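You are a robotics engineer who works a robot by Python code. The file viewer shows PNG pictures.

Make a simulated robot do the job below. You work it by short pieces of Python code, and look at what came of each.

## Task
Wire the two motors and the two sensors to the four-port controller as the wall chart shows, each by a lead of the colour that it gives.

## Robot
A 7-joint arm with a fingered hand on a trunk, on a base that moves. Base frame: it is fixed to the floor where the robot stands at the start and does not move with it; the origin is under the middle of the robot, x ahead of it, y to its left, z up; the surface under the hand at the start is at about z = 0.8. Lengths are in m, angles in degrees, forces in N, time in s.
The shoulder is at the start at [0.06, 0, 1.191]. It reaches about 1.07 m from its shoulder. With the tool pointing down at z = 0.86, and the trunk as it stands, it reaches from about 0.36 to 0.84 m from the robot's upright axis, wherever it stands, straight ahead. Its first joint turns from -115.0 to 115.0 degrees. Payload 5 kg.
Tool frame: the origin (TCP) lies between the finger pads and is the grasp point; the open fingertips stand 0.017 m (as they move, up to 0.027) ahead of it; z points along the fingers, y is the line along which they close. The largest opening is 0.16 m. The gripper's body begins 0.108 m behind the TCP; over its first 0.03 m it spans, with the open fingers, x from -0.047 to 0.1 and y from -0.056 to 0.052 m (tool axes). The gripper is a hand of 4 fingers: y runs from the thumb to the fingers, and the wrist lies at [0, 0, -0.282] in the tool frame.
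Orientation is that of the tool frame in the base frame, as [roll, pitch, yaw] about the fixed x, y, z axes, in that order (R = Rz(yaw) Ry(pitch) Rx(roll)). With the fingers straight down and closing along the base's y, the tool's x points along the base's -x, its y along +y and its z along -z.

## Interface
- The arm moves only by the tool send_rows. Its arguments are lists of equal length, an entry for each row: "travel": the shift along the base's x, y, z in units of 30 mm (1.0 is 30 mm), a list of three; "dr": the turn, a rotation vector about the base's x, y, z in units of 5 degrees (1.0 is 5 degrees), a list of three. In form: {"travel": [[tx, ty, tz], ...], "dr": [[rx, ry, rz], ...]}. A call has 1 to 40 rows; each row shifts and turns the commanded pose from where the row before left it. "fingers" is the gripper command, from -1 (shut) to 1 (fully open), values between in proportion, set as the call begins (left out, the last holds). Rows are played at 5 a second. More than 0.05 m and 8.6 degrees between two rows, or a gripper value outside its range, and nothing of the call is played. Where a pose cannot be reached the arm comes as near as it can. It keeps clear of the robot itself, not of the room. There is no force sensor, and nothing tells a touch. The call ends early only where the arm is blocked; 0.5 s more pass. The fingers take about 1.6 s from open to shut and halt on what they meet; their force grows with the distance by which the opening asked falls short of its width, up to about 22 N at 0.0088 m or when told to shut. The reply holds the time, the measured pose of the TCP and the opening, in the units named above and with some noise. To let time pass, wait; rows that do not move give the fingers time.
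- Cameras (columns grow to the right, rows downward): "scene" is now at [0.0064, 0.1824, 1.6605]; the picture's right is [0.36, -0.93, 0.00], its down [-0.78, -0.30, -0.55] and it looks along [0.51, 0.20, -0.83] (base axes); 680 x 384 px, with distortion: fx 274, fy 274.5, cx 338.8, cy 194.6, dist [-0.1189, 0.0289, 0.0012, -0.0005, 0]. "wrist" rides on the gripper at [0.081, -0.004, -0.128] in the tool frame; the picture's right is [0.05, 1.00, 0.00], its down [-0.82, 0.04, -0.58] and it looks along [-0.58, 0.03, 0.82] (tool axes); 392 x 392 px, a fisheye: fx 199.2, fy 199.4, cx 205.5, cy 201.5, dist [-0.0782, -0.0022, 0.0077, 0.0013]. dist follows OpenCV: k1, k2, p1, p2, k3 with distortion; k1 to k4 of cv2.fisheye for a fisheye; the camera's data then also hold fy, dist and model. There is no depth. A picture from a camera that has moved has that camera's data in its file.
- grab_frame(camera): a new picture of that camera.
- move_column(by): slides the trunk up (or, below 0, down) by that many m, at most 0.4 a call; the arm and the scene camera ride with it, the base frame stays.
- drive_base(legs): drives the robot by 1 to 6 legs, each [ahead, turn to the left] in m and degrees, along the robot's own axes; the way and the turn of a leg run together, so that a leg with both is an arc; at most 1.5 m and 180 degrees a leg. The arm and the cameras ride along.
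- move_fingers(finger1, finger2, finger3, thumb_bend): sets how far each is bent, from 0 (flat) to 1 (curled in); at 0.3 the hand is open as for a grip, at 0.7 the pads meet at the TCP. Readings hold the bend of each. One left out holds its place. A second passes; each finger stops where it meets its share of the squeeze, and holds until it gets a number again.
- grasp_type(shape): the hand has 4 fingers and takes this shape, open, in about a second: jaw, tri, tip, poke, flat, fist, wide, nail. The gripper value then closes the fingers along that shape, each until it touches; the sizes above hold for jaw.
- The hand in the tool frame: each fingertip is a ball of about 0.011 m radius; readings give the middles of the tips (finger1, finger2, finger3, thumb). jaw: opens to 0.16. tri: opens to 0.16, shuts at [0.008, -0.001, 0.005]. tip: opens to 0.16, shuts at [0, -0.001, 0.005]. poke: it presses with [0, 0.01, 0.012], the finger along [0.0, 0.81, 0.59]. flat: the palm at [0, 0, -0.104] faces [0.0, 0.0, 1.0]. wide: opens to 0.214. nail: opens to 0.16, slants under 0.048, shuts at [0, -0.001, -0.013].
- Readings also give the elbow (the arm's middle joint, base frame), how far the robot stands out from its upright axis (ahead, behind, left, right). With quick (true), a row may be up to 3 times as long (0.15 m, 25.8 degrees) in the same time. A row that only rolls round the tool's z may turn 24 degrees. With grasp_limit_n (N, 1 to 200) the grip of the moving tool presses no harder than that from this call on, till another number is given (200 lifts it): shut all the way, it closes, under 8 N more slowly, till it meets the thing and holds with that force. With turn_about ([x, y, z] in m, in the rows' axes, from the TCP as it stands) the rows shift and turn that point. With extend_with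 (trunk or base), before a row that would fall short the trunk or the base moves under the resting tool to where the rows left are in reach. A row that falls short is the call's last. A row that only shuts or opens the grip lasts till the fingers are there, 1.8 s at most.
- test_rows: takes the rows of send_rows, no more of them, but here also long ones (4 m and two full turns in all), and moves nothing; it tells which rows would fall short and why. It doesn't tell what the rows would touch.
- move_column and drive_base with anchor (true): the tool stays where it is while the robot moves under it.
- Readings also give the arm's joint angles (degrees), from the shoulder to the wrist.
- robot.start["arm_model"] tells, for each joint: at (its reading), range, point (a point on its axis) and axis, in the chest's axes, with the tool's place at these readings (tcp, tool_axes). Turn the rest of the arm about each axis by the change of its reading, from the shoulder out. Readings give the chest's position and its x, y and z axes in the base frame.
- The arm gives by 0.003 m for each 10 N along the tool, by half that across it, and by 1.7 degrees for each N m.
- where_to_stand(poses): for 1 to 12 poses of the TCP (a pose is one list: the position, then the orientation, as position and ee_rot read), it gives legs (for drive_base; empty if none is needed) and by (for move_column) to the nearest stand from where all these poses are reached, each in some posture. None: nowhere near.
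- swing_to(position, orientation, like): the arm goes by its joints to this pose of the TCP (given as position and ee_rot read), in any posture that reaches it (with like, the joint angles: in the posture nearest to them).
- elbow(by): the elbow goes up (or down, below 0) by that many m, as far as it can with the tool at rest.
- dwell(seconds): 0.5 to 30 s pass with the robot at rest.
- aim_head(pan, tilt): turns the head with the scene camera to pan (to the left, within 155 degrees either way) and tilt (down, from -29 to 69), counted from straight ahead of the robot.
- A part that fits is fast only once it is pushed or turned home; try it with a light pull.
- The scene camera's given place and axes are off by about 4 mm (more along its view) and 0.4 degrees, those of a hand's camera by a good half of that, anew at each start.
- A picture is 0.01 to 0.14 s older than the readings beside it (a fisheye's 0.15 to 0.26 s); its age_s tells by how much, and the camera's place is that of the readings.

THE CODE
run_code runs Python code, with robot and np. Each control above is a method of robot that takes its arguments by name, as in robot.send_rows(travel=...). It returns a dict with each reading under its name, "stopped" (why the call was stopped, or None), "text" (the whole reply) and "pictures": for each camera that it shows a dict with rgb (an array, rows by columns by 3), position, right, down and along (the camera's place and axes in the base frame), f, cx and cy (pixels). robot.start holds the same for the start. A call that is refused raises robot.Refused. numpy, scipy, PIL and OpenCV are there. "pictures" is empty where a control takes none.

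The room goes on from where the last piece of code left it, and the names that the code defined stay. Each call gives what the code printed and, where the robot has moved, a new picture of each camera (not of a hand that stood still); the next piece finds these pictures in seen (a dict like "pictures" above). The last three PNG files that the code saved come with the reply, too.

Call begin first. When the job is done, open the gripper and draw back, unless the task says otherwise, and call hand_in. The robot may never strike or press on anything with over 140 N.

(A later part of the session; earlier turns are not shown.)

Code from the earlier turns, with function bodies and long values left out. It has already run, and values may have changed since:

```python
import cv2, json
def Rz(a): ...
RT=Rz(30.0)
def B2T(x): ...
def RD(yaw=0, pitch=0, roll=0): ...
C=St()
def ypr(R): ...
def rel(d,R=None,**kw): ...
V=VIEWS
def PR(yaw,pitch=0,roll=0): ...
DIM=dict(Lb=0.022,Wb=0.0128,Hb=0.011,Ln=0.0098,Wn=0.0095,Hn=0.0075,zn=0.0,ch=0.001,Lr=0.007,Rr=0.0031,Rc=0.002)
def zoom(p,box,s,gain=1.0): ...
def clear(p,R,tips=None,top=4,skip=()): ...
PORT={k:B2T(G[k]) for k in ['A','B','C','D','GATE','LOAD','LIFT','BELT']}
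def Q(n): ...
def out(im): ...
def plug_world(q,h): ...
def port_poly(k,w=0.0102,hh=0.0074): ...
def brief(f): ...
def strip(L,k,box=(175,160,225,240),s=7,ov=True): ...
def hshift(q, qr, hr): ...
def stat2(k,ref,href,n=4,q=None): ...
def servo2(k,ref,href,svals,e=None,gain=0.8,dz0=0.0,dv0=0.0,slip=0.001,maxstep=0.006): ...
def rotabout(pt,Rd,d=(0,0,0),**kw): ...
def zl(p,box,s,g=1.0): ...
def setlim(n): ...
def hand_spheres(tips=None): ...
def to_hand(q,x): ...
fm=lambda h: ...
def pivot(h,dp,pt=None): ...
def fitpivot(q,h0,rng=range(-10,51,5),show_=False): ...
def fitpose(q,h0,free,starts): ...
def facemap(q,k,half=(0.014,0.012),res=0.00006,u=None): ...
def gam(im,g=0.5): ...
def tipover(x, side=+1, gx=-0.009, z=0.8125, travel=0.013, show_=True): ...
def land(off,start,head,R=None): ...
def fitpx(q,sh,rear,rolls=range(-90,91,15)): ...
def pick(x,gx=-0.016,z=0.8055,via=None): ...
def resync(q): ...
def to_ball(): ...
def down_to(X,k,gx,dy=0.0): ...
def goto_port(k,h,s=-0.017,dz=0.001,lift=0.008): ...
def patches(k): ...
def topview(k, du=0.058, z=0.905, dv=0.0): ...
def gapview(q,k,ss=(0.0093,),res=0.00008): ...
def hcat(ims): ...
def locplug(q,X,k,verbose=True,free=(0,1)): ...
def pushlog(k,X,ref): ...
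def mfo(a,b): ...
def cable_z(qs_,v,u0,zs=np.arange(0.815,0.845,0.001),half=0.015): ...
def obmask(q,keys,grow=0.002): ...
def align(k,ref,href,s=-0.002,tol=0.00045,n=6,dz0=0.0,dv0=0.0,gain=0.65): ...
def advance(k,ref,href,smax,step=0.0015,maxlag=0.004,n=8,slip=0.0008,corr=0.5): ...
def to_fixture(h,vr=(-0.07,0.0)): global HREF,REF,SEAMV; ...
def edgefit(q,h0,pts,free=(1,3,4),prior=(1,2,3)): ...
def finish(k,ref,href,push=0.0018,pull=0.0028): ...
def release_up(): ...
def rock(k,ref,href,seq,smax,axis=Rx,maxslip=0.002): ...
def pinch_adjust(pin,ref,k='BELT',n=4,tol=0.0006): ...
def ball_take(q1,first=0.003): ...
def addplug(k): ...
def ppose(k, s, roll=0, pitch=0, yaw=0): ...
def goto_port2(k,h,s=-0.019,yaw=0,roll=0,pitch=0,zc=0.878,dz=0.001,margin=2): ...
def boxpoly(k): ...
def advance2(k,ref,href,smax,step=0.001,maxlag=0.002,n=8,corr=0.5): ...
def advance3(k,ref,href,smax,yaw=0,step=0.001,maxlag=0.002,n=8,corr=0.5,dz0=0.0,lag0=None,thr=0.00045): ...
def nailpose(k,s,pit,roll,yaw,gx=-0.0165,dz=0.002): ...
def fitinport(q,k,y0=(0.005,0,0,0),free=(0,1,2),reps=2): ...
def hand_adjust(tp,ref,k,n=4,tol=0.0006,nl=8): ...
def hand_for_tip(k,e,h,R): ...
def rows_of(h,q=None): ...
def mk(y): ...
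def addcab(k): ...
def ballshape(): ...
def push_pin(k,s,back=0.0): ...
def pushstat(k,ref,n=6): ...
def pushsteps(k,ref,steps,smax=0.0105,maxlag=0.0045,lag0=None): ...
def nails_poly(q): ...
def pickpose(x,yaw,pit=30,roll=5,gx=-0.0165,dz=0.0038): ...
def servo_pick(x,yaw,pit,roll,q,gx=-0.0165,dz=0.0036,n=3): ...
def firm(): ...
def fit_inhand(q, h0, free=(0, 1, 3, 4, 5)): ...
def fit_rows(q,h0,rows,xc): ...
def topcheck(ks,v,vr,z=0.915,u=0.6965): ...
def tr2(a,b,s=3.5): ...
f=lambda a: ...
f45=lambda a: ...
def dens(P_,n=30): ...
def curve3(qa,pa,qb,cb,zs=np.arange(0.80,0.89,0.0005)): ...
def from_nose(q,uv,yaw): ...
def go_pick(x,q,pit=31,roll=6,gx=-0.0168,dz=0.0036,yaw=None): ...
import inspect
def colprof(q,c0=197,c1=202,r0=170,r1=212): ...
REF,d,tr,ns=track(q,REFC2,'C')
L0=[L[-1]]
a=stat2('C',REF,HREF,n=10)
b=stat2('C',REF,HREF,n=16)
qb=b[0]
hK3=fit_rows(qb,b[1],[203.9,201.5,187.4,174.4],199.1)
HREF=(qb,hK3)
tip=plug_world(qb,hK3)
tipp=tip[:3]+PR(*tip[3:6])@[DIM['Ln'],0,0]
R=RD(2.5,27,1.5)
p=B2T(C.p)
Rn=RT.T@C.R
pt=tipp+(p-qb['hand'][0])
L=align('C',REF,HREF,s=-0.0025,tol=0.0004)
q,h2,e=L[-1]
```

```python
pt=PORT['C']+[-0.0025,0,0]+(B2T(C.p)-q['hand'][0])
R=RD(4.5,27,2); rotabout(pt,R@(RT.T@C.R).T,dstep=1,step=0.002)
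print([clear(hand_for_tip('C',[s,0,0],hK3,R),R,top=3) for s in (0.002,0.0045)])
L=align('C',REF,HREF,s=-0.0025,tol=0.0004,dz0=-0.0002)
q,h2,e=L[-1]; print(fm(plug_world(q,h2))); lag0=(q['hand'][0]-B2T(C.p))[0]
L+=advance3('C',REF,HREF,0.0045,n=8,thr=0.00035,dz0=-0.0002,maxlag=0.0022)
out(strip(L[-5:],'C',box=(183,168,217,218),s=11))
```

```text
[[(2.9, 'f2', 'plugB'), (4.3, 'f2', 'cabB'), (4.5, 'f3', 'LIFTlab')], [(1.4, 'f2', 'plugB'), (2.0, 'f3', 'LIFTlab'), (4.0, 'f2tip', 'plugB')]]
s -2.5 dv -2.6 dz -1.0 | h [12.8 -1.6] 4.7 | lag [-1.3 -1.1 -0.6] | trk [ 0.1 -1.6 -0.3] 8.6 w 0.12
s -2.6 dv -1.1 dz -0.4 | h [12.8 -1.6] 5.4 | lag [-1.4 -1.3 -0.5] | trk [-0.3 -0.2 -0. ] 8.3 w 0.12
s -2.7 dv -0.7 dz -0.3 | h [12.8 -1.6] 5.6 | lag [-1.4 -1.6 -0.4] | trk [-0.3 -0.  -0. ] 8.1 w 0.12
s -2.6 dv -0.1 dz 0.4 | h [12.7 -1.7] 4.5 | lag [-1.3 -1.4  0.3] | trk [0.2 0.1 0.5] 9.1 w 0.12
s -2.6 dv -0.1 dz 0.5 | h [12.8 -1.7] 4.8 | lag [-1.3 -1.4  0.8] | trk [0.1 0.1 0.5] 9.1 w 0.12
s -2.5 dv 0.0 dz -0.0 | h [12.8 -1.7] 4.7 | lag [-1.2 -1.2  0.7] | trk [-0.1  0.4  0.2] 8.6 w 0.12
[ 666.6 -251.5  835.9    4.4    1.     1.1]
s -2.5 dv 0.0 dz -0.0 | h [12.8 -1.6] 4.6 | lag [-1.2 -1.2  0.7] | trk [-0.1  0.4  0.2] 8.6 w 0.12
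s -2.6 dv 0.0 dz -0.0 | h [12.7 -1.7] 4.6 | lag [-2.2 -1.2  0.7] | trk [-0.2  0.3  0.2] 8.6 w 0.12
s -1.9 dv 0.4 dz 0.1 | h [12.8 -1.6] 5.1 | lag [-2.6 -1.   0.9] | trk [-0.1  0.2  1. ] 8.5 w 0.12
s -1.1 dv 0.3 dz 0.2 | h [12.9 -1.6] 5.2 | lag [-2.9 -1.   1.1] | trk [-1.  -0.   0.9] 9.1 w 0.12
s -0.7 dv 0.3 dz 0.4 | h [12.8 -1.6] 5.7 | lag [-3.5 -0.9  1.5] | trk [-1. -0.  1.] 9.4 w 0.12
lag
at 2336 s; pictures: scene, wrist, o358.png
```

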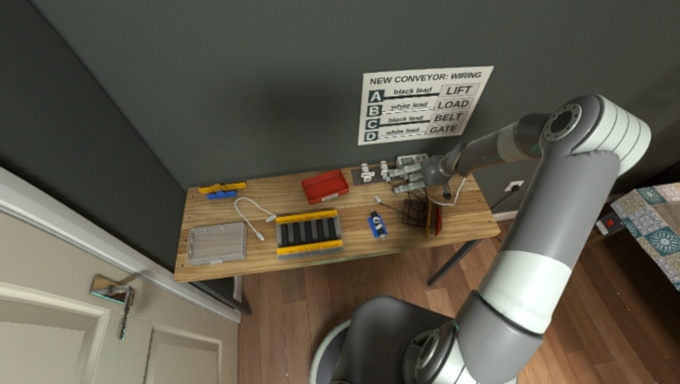

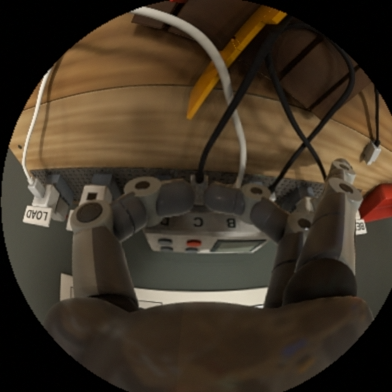

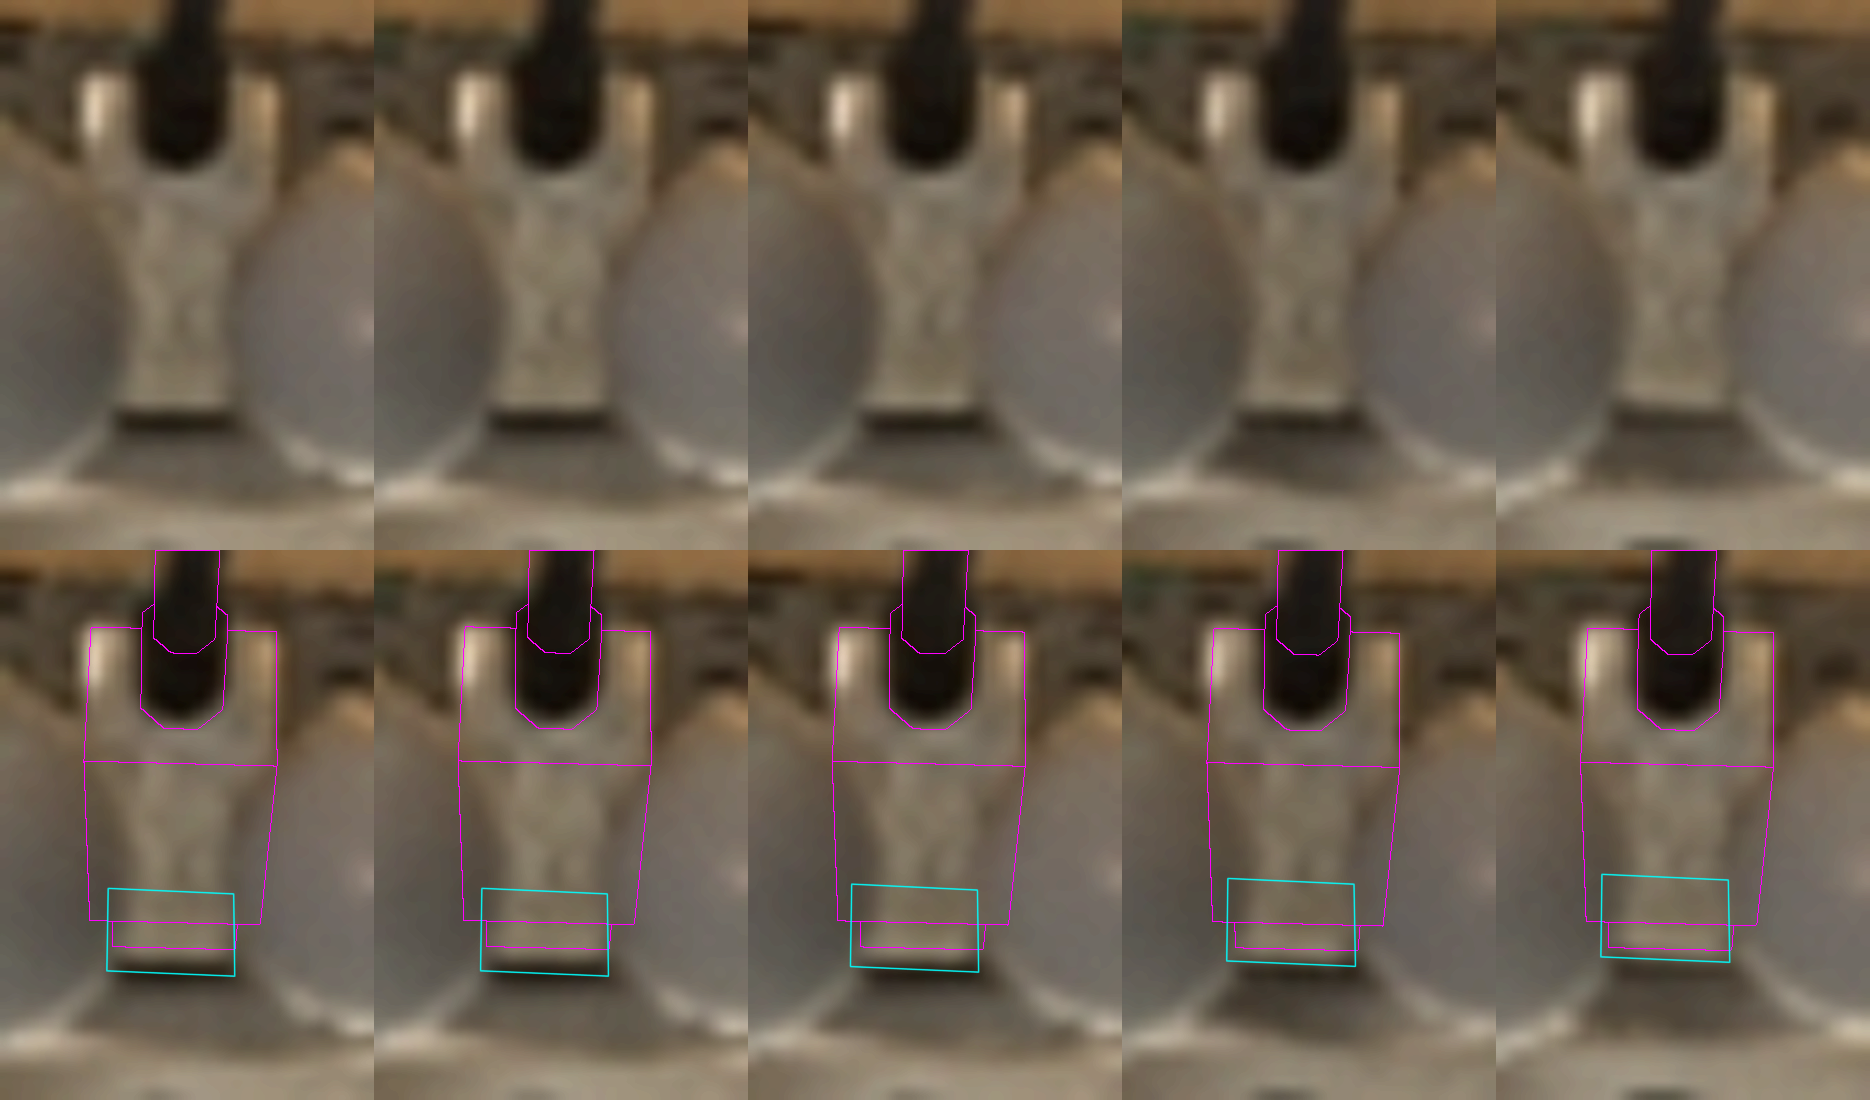

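```python
L=rock('C',REF,HREF,[(-2,0),(2,0),(2,0),(-2,0)],0.003)
out(strip(L[-5:],'C',box=(183,168,217,218),s=11))
```

```text
s -0.7 dv 0.3 dz 0.3 | h [12.8 -1.6] 5.8 | lag [-3.5 -0.9  1.4] | trk [-1.  0.  1.] 9.4 w 0.12
s -0.7 dv 1.7 dz 0.3 | h [12.7 -1.5] 6.6 | lag [-3.3  0.4  1.5] | trk [-1.2  1.2  0.3] 10.0 w 0.12
s -0.3 dv 0.3 dz 0.2 | h [12.7 -1.6] 5.6 | lag [-2.9 -1.1  1.2] | trk [-1.1 -0.3 -0. ] 9.4 w 0.12
s -0.0 dv -0.3 dz -0.3 | h [12.7 -1.6] 6.3 | lag [-2.7 -1.6  0.7] | trk [-0.9 -1.4 -1. ] 9.6 w 0.1199
s -0.4 dv 0.4 dz 0.4 | h [12.7 -1.6] 5.7 | lag [-3.1 -0.8  1.4] | trk [-1.3 -0.1  0.6] 9.3 w 0.1199
at 2340 s; pictures: scene, wrist, o359.png
```

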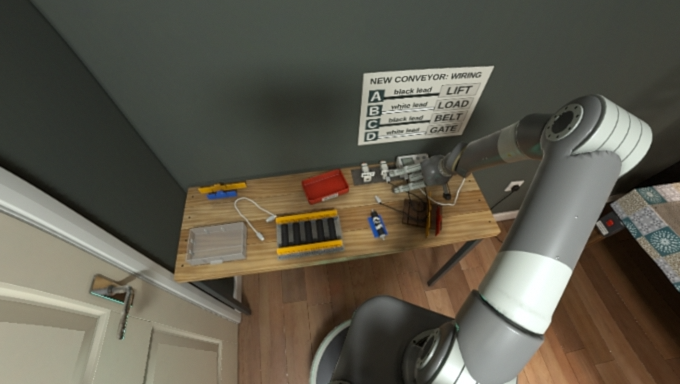

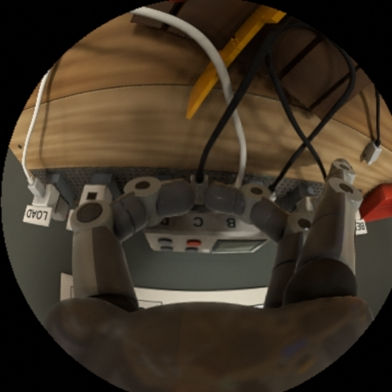

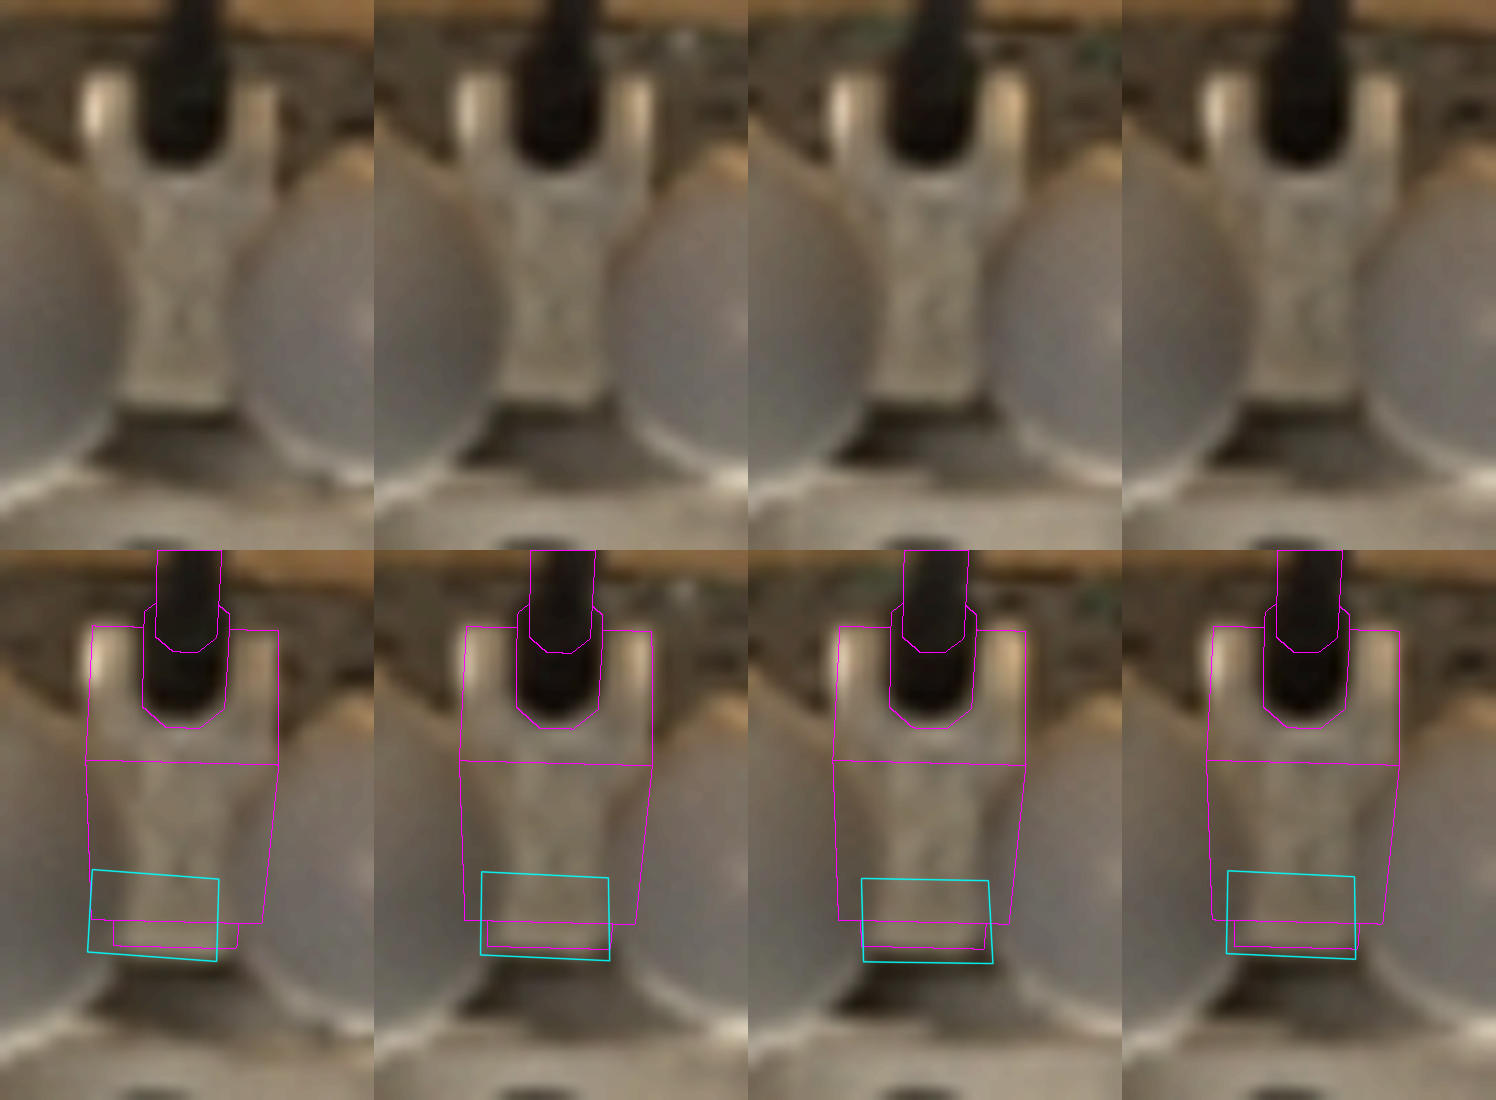

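```python
rel([0,-0.0003,-0.0005],step=0.002,verbose=False)
L=rock('C',REF,HREF,[(1,0.001),(-2,0.0005),(2,0.0005),(1,0)],0.003)
out(strip(L[-5:],'C',box=(183,168,217,218),s=11))
```

```text
s -0.3 dv 0.4 dz -0.0 | h [12.7 -1.5] 6.3 | lag [-3.  -0.6  1.5] | trk [-1.3 -0.1  0.6] 9.1 w 0.1199
s 0.2 dv 0.1 dz -0.8 | h [12.8 -1.5] 6.8 | lag [-3.5 -0.9  0.7] | trk [-0.6 -0.   0.6] 8.8 w 0.1199
s 0.1 dv 0.9 dz -0.4 | h [12.7 -1.5] 7.4 | lag [-4.  -0.   1.3] | trk [-0.8  0.9  0.8] 9.2 w 0.1199
s 0.7 dv 0.3 dz -1.2 | h [12.7 -1.4] 7.5 | lag [-4.  -0.8  0.3] | trk [-0.6 -0.6 -0.3] 9.1 w 0.1198
s 0.8 dv 0.1 dz -1.4 | h [12.7 -1.4] 8.0 | lag [-3.8 -1.   0.2] | trk [-0.2 -0.7  0.6] 9.5 w 0.1198
s 0.8 dv 0.9 dz -0.8 | h [12.8 -1.4] 7.5 | lag [-3.9 -0.2  0.9] | trk [-0.3  0.3  0.9] 9.0 w 0.1198
at 2347 s; pictures: scene, wrist, o360.png
```

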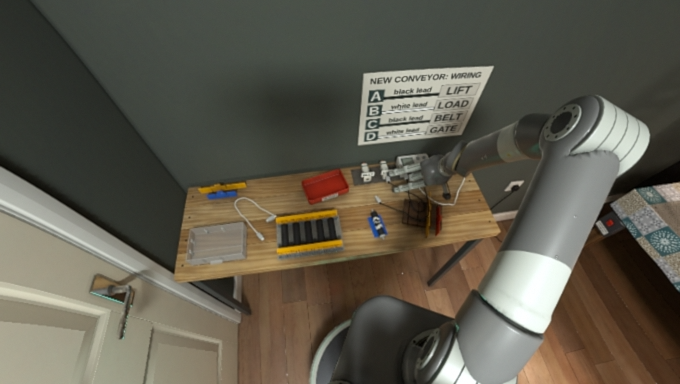

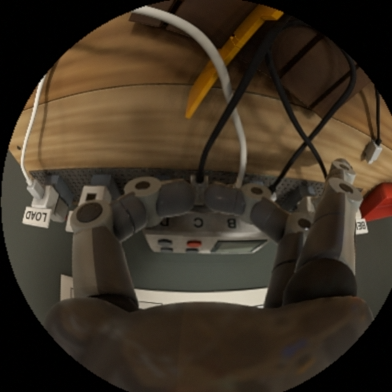

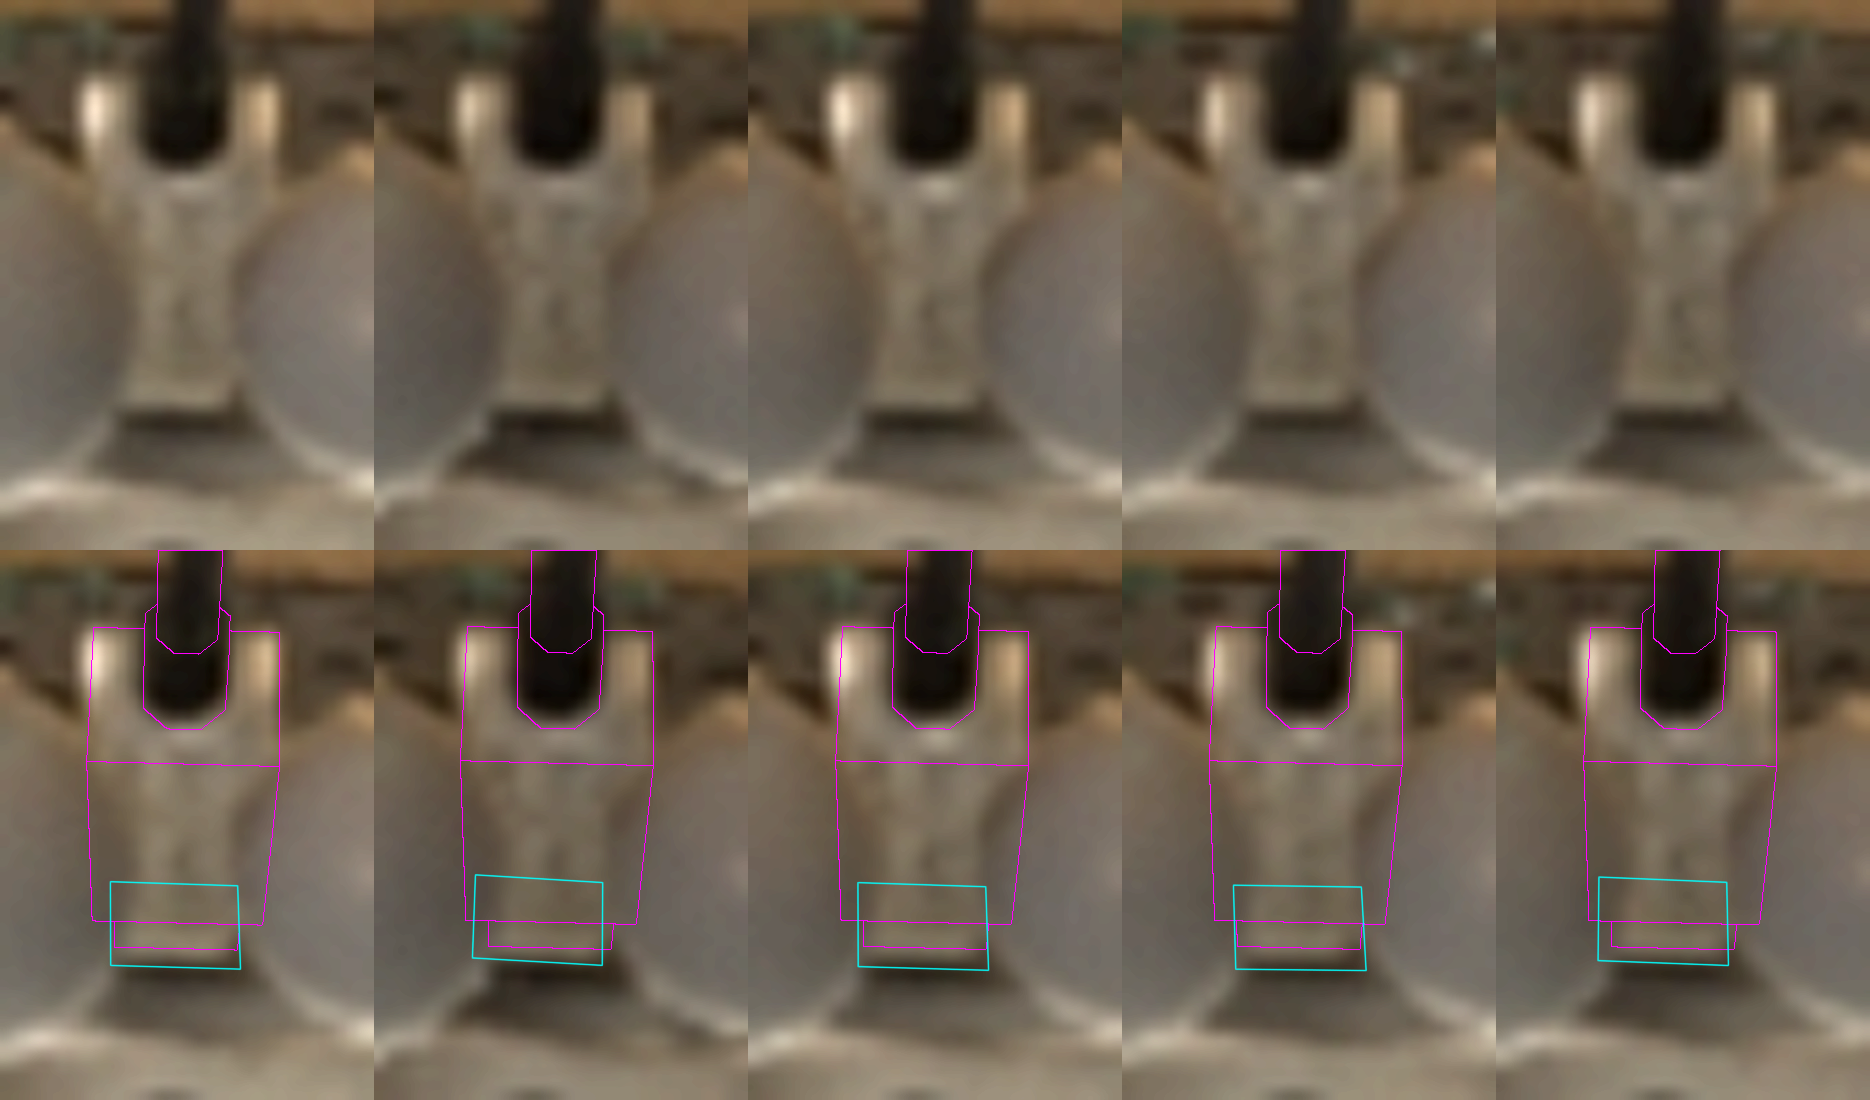

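```python
rows=[]
for n in V:
    try:
        qq=V[n] if isinstance(V[n],dict) else None
    except: pass
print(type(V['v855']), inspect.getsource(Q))
for n in V:
    qq=Q(n); p_=qq['hand'][0]
    if abs(p_[1]+0.251)<0.006 and p_[2]<0.85 and p_[0]>0.63: rows.append((n,np.round(p_*1e3,1),ypr(qq['hand'][1]),qq['read']['grip_width']))
for r in rows: print(r)
```

```text
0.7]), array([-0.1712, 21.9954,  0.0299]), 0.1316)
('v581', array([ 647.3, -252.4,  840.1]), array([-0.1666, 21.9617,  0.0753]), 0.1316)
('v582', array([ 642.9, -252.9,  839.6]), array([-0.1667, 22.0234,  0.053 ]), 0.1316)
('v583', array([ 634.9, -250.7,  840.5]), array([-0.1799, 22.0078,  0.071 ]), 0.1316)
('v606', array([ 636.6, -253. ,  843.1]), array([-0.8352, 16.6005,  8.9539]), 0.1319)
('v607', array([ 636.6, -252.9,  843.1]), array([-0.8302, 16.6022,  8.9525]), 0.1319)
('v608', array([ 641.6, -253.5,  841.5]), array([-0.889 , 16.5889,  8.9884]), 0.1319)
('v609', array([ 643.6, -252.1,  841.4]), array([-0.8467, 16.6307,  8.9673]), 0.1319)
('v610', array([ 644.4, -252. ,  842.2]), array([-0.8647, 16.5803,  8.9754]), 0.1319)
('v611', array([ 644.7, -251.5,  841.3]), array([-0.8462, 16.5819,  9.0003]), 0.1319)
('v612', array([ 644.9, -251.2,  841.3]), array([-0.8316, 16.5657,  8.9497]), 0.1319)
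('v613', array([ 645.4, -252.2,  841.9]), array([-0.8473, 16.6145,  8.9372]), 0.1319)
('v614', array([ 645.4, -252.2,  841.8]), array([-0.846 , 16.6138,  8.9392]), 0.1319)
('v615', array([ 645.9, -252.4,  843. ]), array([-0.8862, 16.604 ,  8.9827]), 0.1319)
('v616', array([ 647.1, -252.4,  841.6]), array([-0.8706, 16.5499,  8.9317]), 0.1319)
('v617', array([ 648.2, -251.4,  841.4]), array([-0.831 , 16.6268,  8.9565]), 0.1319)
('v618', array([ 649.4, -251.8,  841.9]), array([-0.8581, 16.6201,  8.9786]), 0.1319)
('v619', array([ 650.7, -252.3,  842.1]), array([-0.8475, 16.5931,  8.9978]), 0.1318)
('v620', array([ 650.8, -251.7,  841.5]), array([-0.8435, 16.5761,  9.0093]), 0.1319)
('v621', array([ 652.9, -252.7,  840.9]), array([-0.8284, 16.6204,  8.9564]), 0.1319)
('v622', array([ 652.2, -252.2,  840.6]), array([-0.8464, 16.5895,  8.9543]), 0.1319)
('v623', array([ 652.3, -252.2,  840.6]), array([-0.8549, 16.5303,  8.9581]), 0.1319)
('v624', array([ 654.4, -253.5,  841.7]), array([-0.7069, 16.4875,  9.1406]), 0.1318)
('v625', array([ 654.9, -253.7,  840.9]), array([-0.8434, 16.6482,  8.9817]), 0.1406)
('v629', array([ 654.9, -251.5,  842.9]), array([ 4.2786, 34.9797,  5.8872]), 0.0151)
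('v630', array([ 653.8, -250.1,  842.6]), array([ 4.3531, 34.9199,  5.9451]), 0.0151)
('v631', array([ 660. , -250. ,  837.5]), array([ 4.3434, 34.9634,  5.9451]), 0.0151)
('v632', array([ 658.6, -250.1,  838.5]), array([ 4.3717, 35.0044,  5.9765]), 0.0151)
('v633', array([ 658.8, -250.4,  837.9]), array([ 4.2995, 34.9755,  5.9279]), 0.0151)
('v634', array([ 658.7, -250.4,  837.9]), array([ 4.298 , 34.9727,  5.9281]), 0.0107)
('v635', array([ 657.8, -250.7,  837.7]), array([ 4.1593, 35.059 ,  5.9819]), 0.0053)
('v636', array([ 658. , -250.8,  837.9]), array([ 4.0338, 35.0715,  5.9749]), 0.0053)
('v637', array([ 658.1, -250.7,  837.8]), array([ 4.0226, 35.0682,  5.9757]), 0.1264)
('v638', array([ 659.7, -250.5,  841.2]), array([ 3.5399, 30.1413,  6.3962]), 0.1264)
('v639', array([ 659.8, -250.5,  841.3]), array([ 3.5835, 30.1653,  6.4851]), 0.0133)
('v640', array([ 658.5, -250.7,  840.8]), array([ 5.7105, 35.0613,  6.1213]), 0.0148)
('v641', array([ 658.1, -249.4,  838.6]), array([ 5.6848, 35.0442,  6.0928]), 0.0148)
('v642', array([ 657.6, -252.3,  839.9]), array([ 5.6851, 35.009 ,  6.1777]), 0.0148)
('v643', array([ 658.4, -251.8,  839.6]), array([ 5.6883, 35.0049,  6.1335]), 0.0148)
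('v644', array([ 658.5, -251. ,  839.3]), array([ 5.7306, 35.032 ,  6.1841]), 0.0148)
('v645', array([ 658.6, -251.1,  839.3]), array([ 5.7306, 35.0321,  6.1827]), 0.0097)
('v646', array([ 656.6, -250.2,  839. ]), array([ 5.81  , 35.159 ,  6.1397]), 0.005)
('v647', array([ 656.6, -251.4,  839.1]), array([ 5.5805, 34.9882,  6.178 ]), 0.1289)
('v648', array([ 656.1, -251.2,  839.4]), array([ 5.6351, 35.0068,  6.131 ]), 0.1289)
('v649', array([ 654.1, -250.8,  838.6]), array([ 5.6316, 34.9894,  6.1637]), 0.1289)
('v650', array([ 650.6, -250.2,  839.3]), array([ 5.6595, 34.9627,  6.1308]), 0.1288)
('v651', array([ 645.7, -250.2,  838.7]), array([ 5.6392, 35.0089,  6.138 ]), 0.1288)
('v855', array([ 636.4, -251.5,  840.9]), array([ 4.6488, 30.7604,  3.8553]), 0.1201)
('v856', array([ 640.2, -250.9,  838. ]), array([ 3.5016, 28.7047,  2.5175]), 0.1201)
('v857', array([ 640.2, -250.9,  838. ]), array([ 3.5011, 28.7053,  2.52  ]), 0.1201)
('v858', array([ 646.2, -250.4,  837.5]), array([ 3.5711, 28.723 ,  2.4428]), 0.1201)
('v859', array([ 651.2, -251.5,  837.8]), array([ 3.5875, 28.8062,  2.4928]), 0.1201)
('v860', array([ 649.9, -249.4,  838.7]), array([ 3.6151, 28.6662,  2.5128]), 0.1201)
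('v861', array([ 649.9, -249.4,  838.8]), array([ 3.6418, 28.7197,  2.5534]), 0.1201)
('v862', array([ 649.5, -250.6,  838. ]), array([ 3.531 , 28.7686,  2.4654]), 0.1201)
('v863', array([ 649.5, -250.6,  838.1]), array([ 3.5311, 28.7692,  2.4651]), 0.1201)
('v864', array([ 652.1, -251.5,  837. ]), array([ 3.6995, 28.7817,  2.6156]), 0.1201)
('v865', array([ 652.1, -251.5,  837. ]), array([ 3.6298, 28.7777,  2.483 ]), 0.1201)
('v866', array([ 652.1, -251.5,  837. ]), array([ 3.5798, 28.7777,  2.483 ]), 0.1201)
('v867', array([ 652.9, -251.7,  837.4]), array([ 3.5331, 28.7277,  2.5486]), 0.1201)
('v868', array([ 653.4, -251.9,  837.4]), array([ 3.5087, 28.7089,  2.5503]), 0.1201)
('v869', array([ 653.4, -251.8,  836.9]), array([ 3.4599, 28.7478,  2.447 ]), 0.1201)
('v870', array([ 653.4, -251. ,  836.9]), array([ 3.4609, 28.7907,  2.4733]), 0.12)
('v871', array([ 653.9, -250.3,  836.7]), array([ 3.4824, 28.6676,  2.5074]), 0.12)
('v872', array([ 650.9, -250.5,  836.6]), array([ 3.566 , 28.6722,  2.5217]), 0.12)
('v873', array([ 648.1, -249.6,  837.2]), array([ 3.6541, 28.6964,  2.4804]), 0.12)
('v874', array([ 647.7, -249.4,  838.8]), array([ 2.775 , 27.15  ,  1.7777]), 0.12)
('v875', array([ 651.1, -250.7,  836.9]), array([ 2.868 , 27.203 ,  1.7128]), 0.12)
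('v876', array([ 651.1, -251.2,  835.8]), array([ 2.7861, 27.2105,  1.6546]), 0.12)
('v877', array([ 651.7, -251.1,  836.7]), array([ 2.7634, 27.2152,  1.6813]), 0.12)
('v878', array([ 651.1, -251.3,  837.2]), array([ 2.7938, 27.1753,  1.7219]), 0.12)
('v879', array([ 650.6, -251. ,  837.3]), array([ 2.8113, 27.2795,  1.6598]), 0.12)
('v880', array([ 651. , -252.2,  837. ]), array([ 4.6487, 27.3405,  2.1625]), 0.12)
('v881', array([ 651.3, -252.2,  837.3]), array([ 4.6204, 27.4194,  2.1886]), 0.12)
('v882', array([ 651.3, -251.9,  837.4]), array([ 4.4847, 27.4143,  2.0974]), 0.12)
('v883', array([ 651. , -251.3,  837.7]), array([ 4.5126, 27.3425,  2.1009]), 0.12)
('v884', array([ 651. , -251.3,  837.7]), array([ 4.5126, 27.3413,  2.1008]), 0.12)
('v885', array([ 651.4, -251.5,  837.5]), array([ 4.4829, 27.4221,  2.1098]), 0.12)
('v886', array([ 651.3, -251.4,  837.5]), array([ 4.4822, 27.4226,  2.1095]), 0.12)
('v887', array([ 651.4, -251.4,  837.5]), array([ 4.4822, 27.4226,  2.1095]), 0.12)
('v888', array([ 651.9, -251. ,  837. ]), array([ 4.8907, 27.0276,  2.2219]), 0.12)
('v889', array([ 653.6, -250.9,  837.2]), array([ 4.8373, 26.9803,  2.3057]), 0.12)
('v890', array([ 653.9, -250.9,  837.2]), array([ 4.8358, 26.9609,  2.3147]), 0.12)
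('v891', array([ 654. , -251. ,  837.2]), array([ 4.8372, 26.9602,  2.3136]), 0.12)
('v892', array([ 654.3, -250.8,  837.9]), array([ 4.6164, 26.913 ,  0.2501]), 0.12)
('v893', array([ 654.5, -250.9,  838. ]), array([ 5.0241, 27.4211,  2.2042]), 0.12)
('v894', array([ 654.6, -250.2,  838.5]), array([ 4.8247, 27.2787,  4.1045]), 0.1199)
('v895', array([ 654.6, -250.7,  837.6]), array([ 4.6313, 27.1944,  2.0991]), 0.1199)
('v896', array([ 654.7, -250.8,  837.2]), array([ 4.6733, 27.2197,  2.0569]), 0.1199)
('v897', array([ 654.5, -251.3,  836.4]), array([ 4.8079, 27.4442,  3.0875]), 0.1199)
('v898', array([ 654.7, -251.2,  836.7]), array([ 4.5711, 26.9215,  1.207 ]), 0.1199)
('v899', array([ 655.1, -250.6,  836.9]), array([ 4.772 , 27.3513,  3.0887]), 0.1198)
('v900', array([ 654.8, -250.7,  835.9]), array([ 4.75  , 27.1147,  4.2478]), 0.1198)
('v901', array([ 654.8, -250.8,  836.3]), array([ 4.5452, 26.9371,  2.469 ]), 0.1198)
at 2347 s; pictures: none, as the robot has not moved
```

```python
ns=[n for n in V if abs(Q(n)['hand'][0][1]+0.427)<0.006 and Q(n)['hand'][0][2]<0.85 and Q(n)['hand'][0][0]>0.645]
ims=[]
for n in ns:
    qq=Q(n); im=zoom(qq,(185,170,213,215),7,min(3,215/np.percentile(qq['rgb'][170:215,185:213],98)))
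    cv2.putText(im,'%s %.1f'%(n,qq['hand'][0][0]*1e3),(2,14),0,0.5,(0,255,255),1); ims.append(im)
print(len(ims))
ims=ims[:27]
while len(ims)%9: ims.append(np.zeros_like(ims[0]))
out(np.vstack([hcat(ims[i:i+9]) for i in range(0,len(ims),9)]))
```

```text
34
at 2347 s; pictures: o361.png
```

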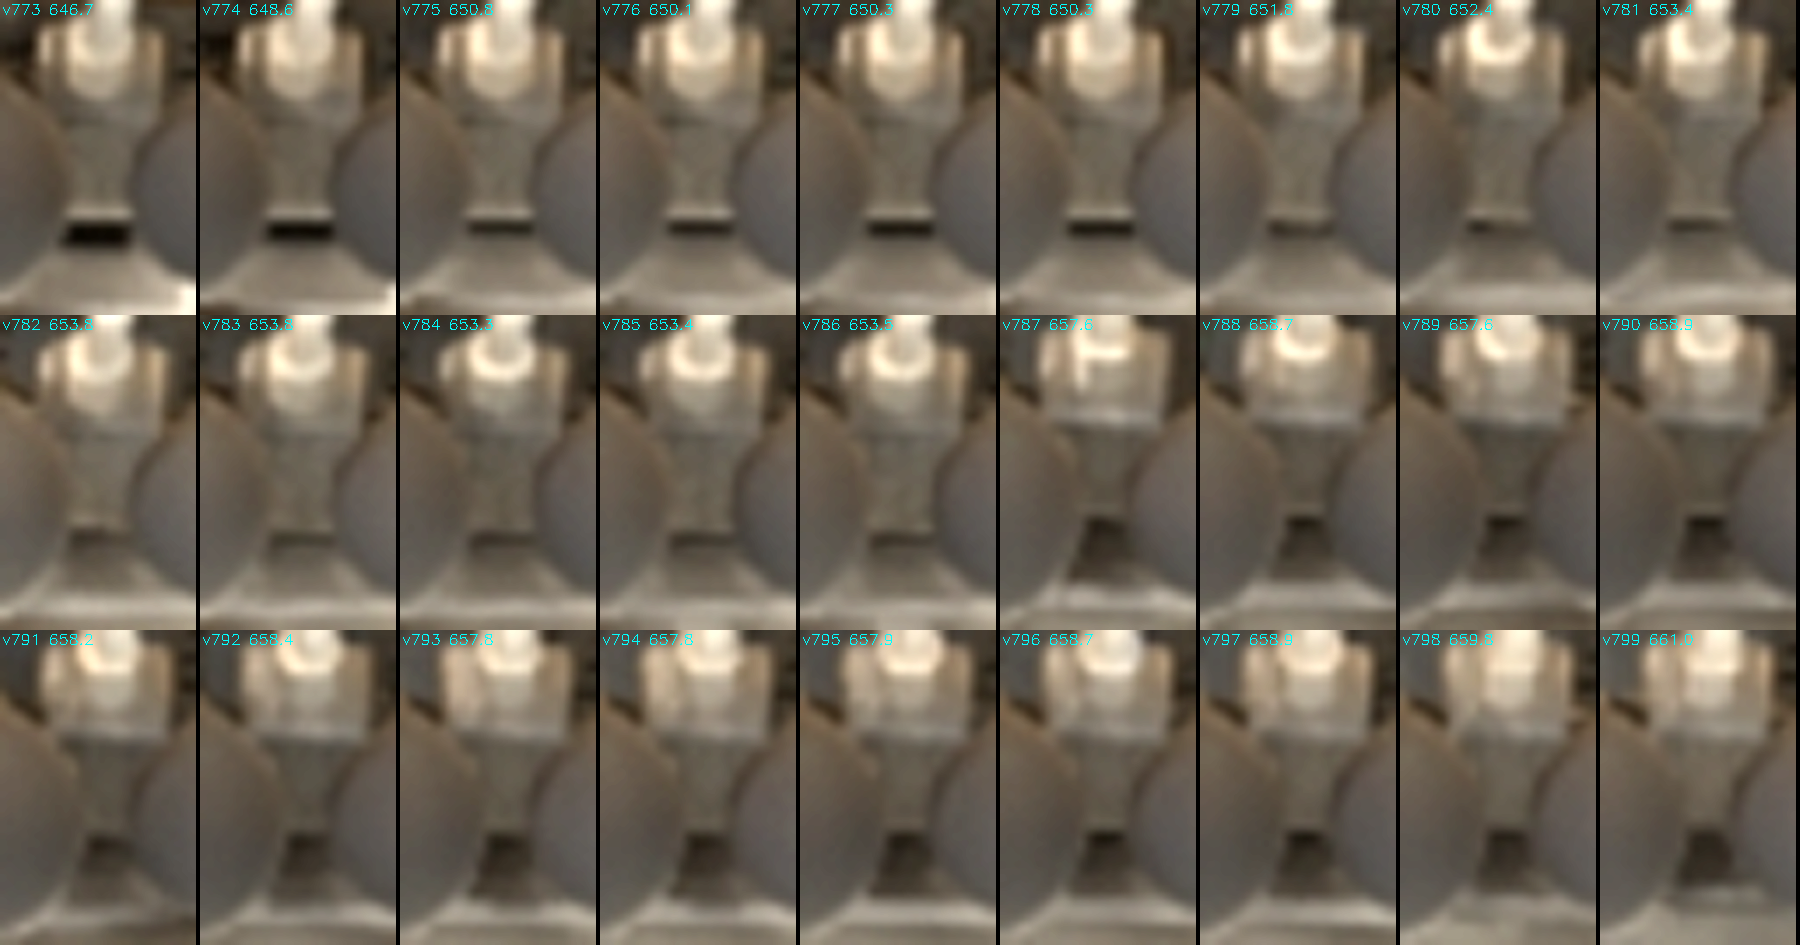

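```python
rel([0,-0.0006,0.0009],step=0.002,verbose=False)
L=rock('C',REF,HREF,[(-1.5,0),(1.5,0)],0.003,axis=Rz)
if L[-1][2][0]<0.003: L+=rock('C',REF,HREF,[(-2,0.0007),(-1.5,0),(3.5,0)],0.003)
out(strip(L[-5:],'C',box=(183,168,217,218),s=11))
```

```text
s 0.8 dv 0.6 dz -0.3 | h [12.7 -1.5] 6.8 | lag [-3.8  0.2  0.4] | trk [-0.7  0.4  0.8] 9.3 w 0.1198
s 1.1 dv 1.2 dz 0.2 | h [12.7 -1.4] 6.8 | lag [-3.6  0.7  1. ] | trk [-0.3  1.1  1.3] 10.6 w 0.1198
s 1.1 dv 0.4 dz -0.0 | h [12.7 -1.4] 6.7 | lag [-3.5 -0.2  0.7] | trk [-1.  -0.5  0.4] 9.4 w 0.1198
s 1.1 dv 0.4 dz -0.1 | h [12.7 -1.4] 6.6 | lag [-3.5 -0.1  0.7] | trk [-1.  -0.5  0.4] 9.5 w 0.1198
s 1.3 dv 1.1 dz 0.0 | h [12.7 -1.5] 6.5 | lag [-4.1  0.6  0.7] | trk [-1.5  1.   0.9] 9.9 w 0.1199
s 1.5 dv -0.3 dz 0.1 | h [12.6 -1.6] 6.5 | lag [-3.8 -0.7  0.8] | trk [-1.1 -0.   0.7] 11.1 w 0.12
s 1.4 dv 0.6 dz 0.6 | h [12.7 -1.4] 6.7 | lag [-3.8  0.   1.2] | trk [-0.8  0.7  1.3] 9.2 w 0.1199
at 2353 s; pictures: scene, wrist, o362.png
```

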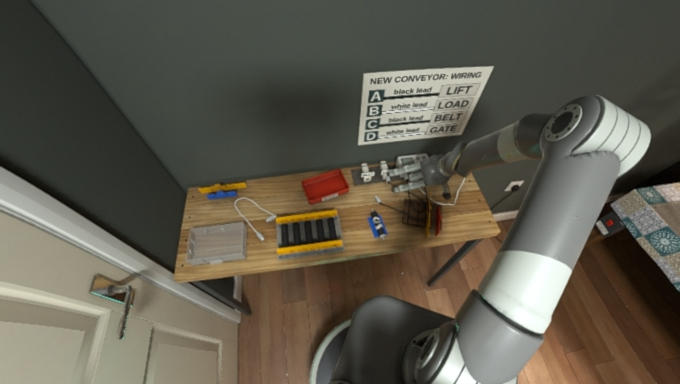

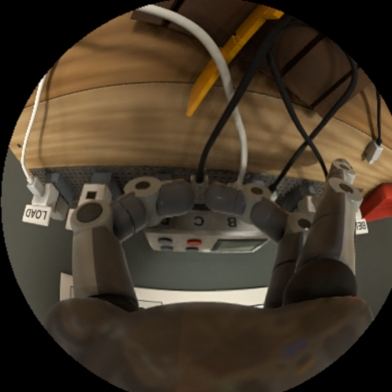

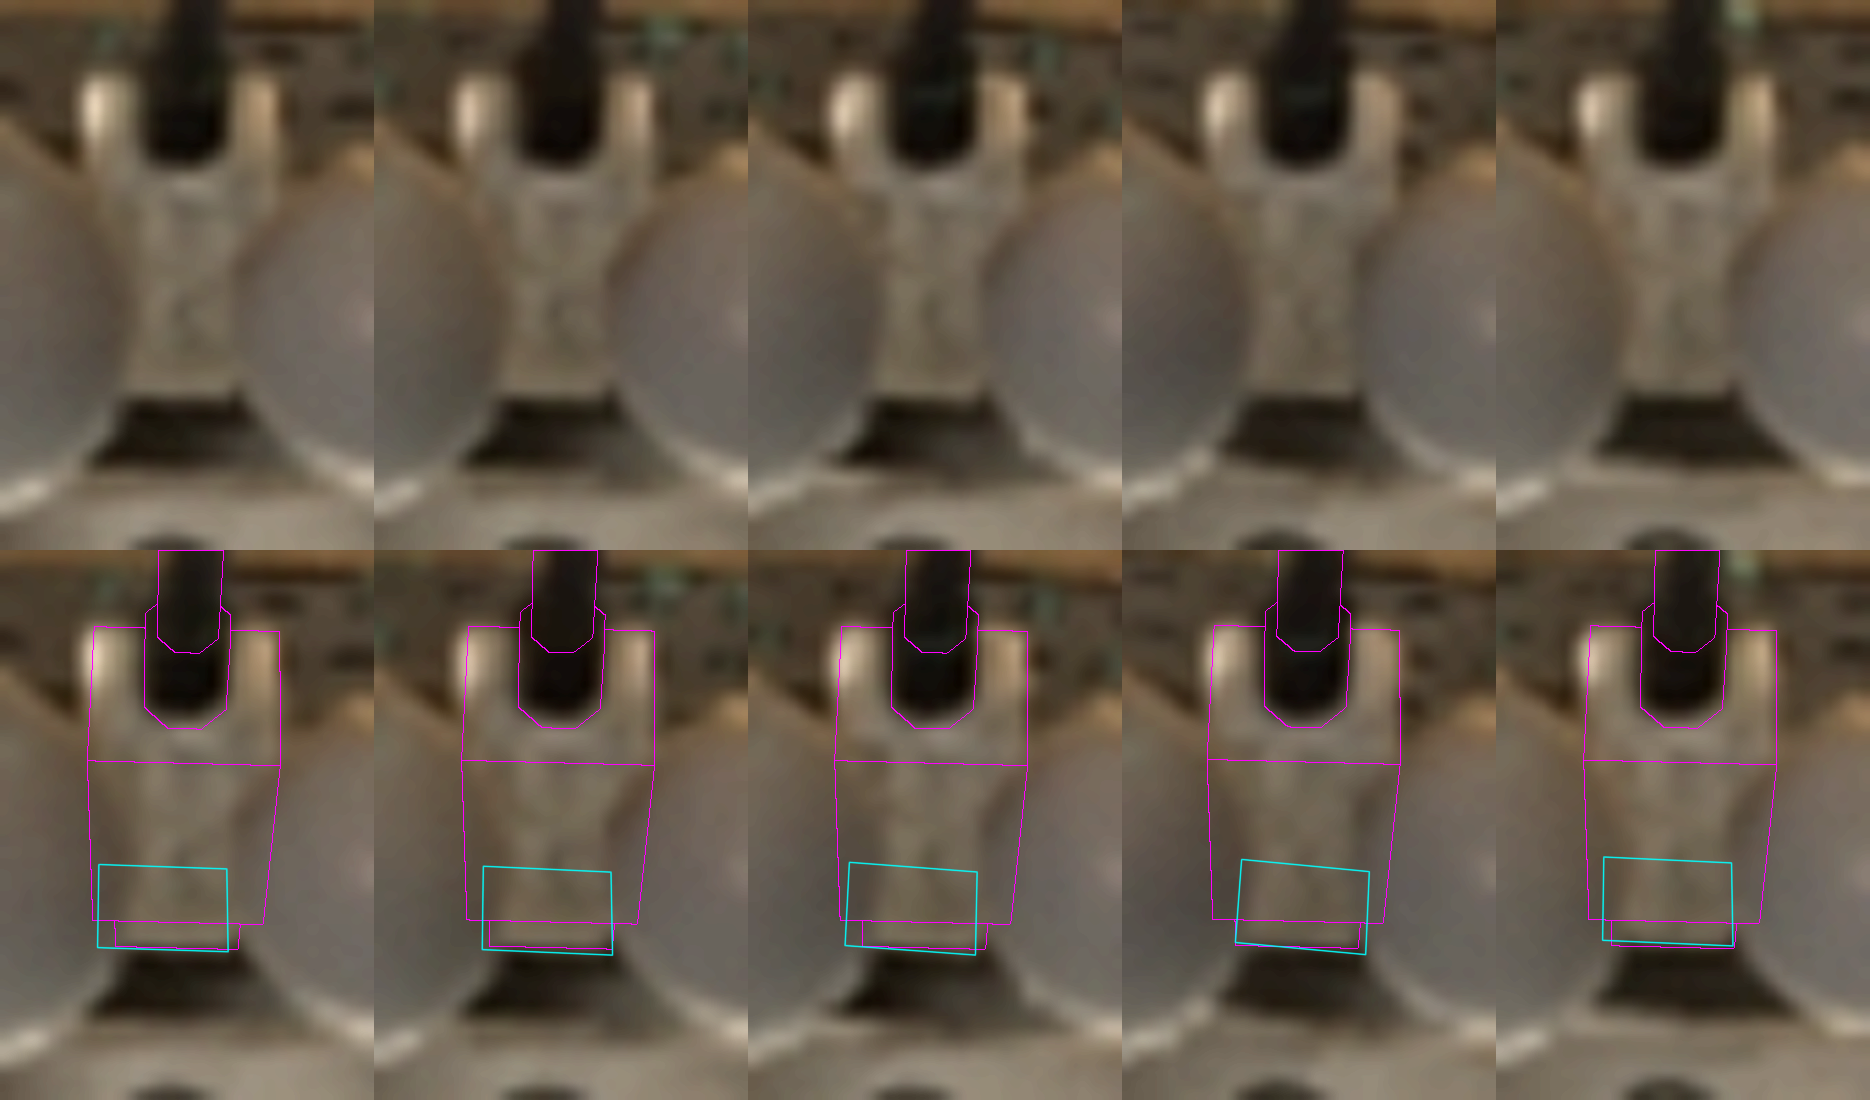

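```python
L=advance3('C',REF,HREF,0.004,n=5,corr=0.3,maxlag=0.0035,lag0=-0.0022)
print(C.last['fingertips'])
out(strip(L[-5:],'C',box=(183,168,217,218),s=11))
```

```text
s 1.4 dv 0.6 dz 0.6 | h [12.6 -1.4] 6.9 | lag [-3.9  0.   1.2] | trk [-0.9  0.8  1.3] 9.2 w 0.1199
s 1.3 dv 0.6 dz 0.4 | h [12.6 -1.4] 6.5 | lag [-4.9  0.3  1.3] | trk [-2.1  0.2  1.6] 9.2 w 0.12
s 1.4 dv 0.5 dz 0.4 | h [12.6 -1.3] 7.0 | lag [-5.8  0.3  1.3] | trk [-2.1  0.3  1.7] 9.3 w 0.1199
lag
[[0.0296, 0.1151, -0.0073], [0.0001, 0.0113, -0.0109], [-0.0298, 0.1245, -0.0152], [0.0005, -0.0155, -0.0127]]
at 2355 s; pictures: scene, wrist, o363.png
```

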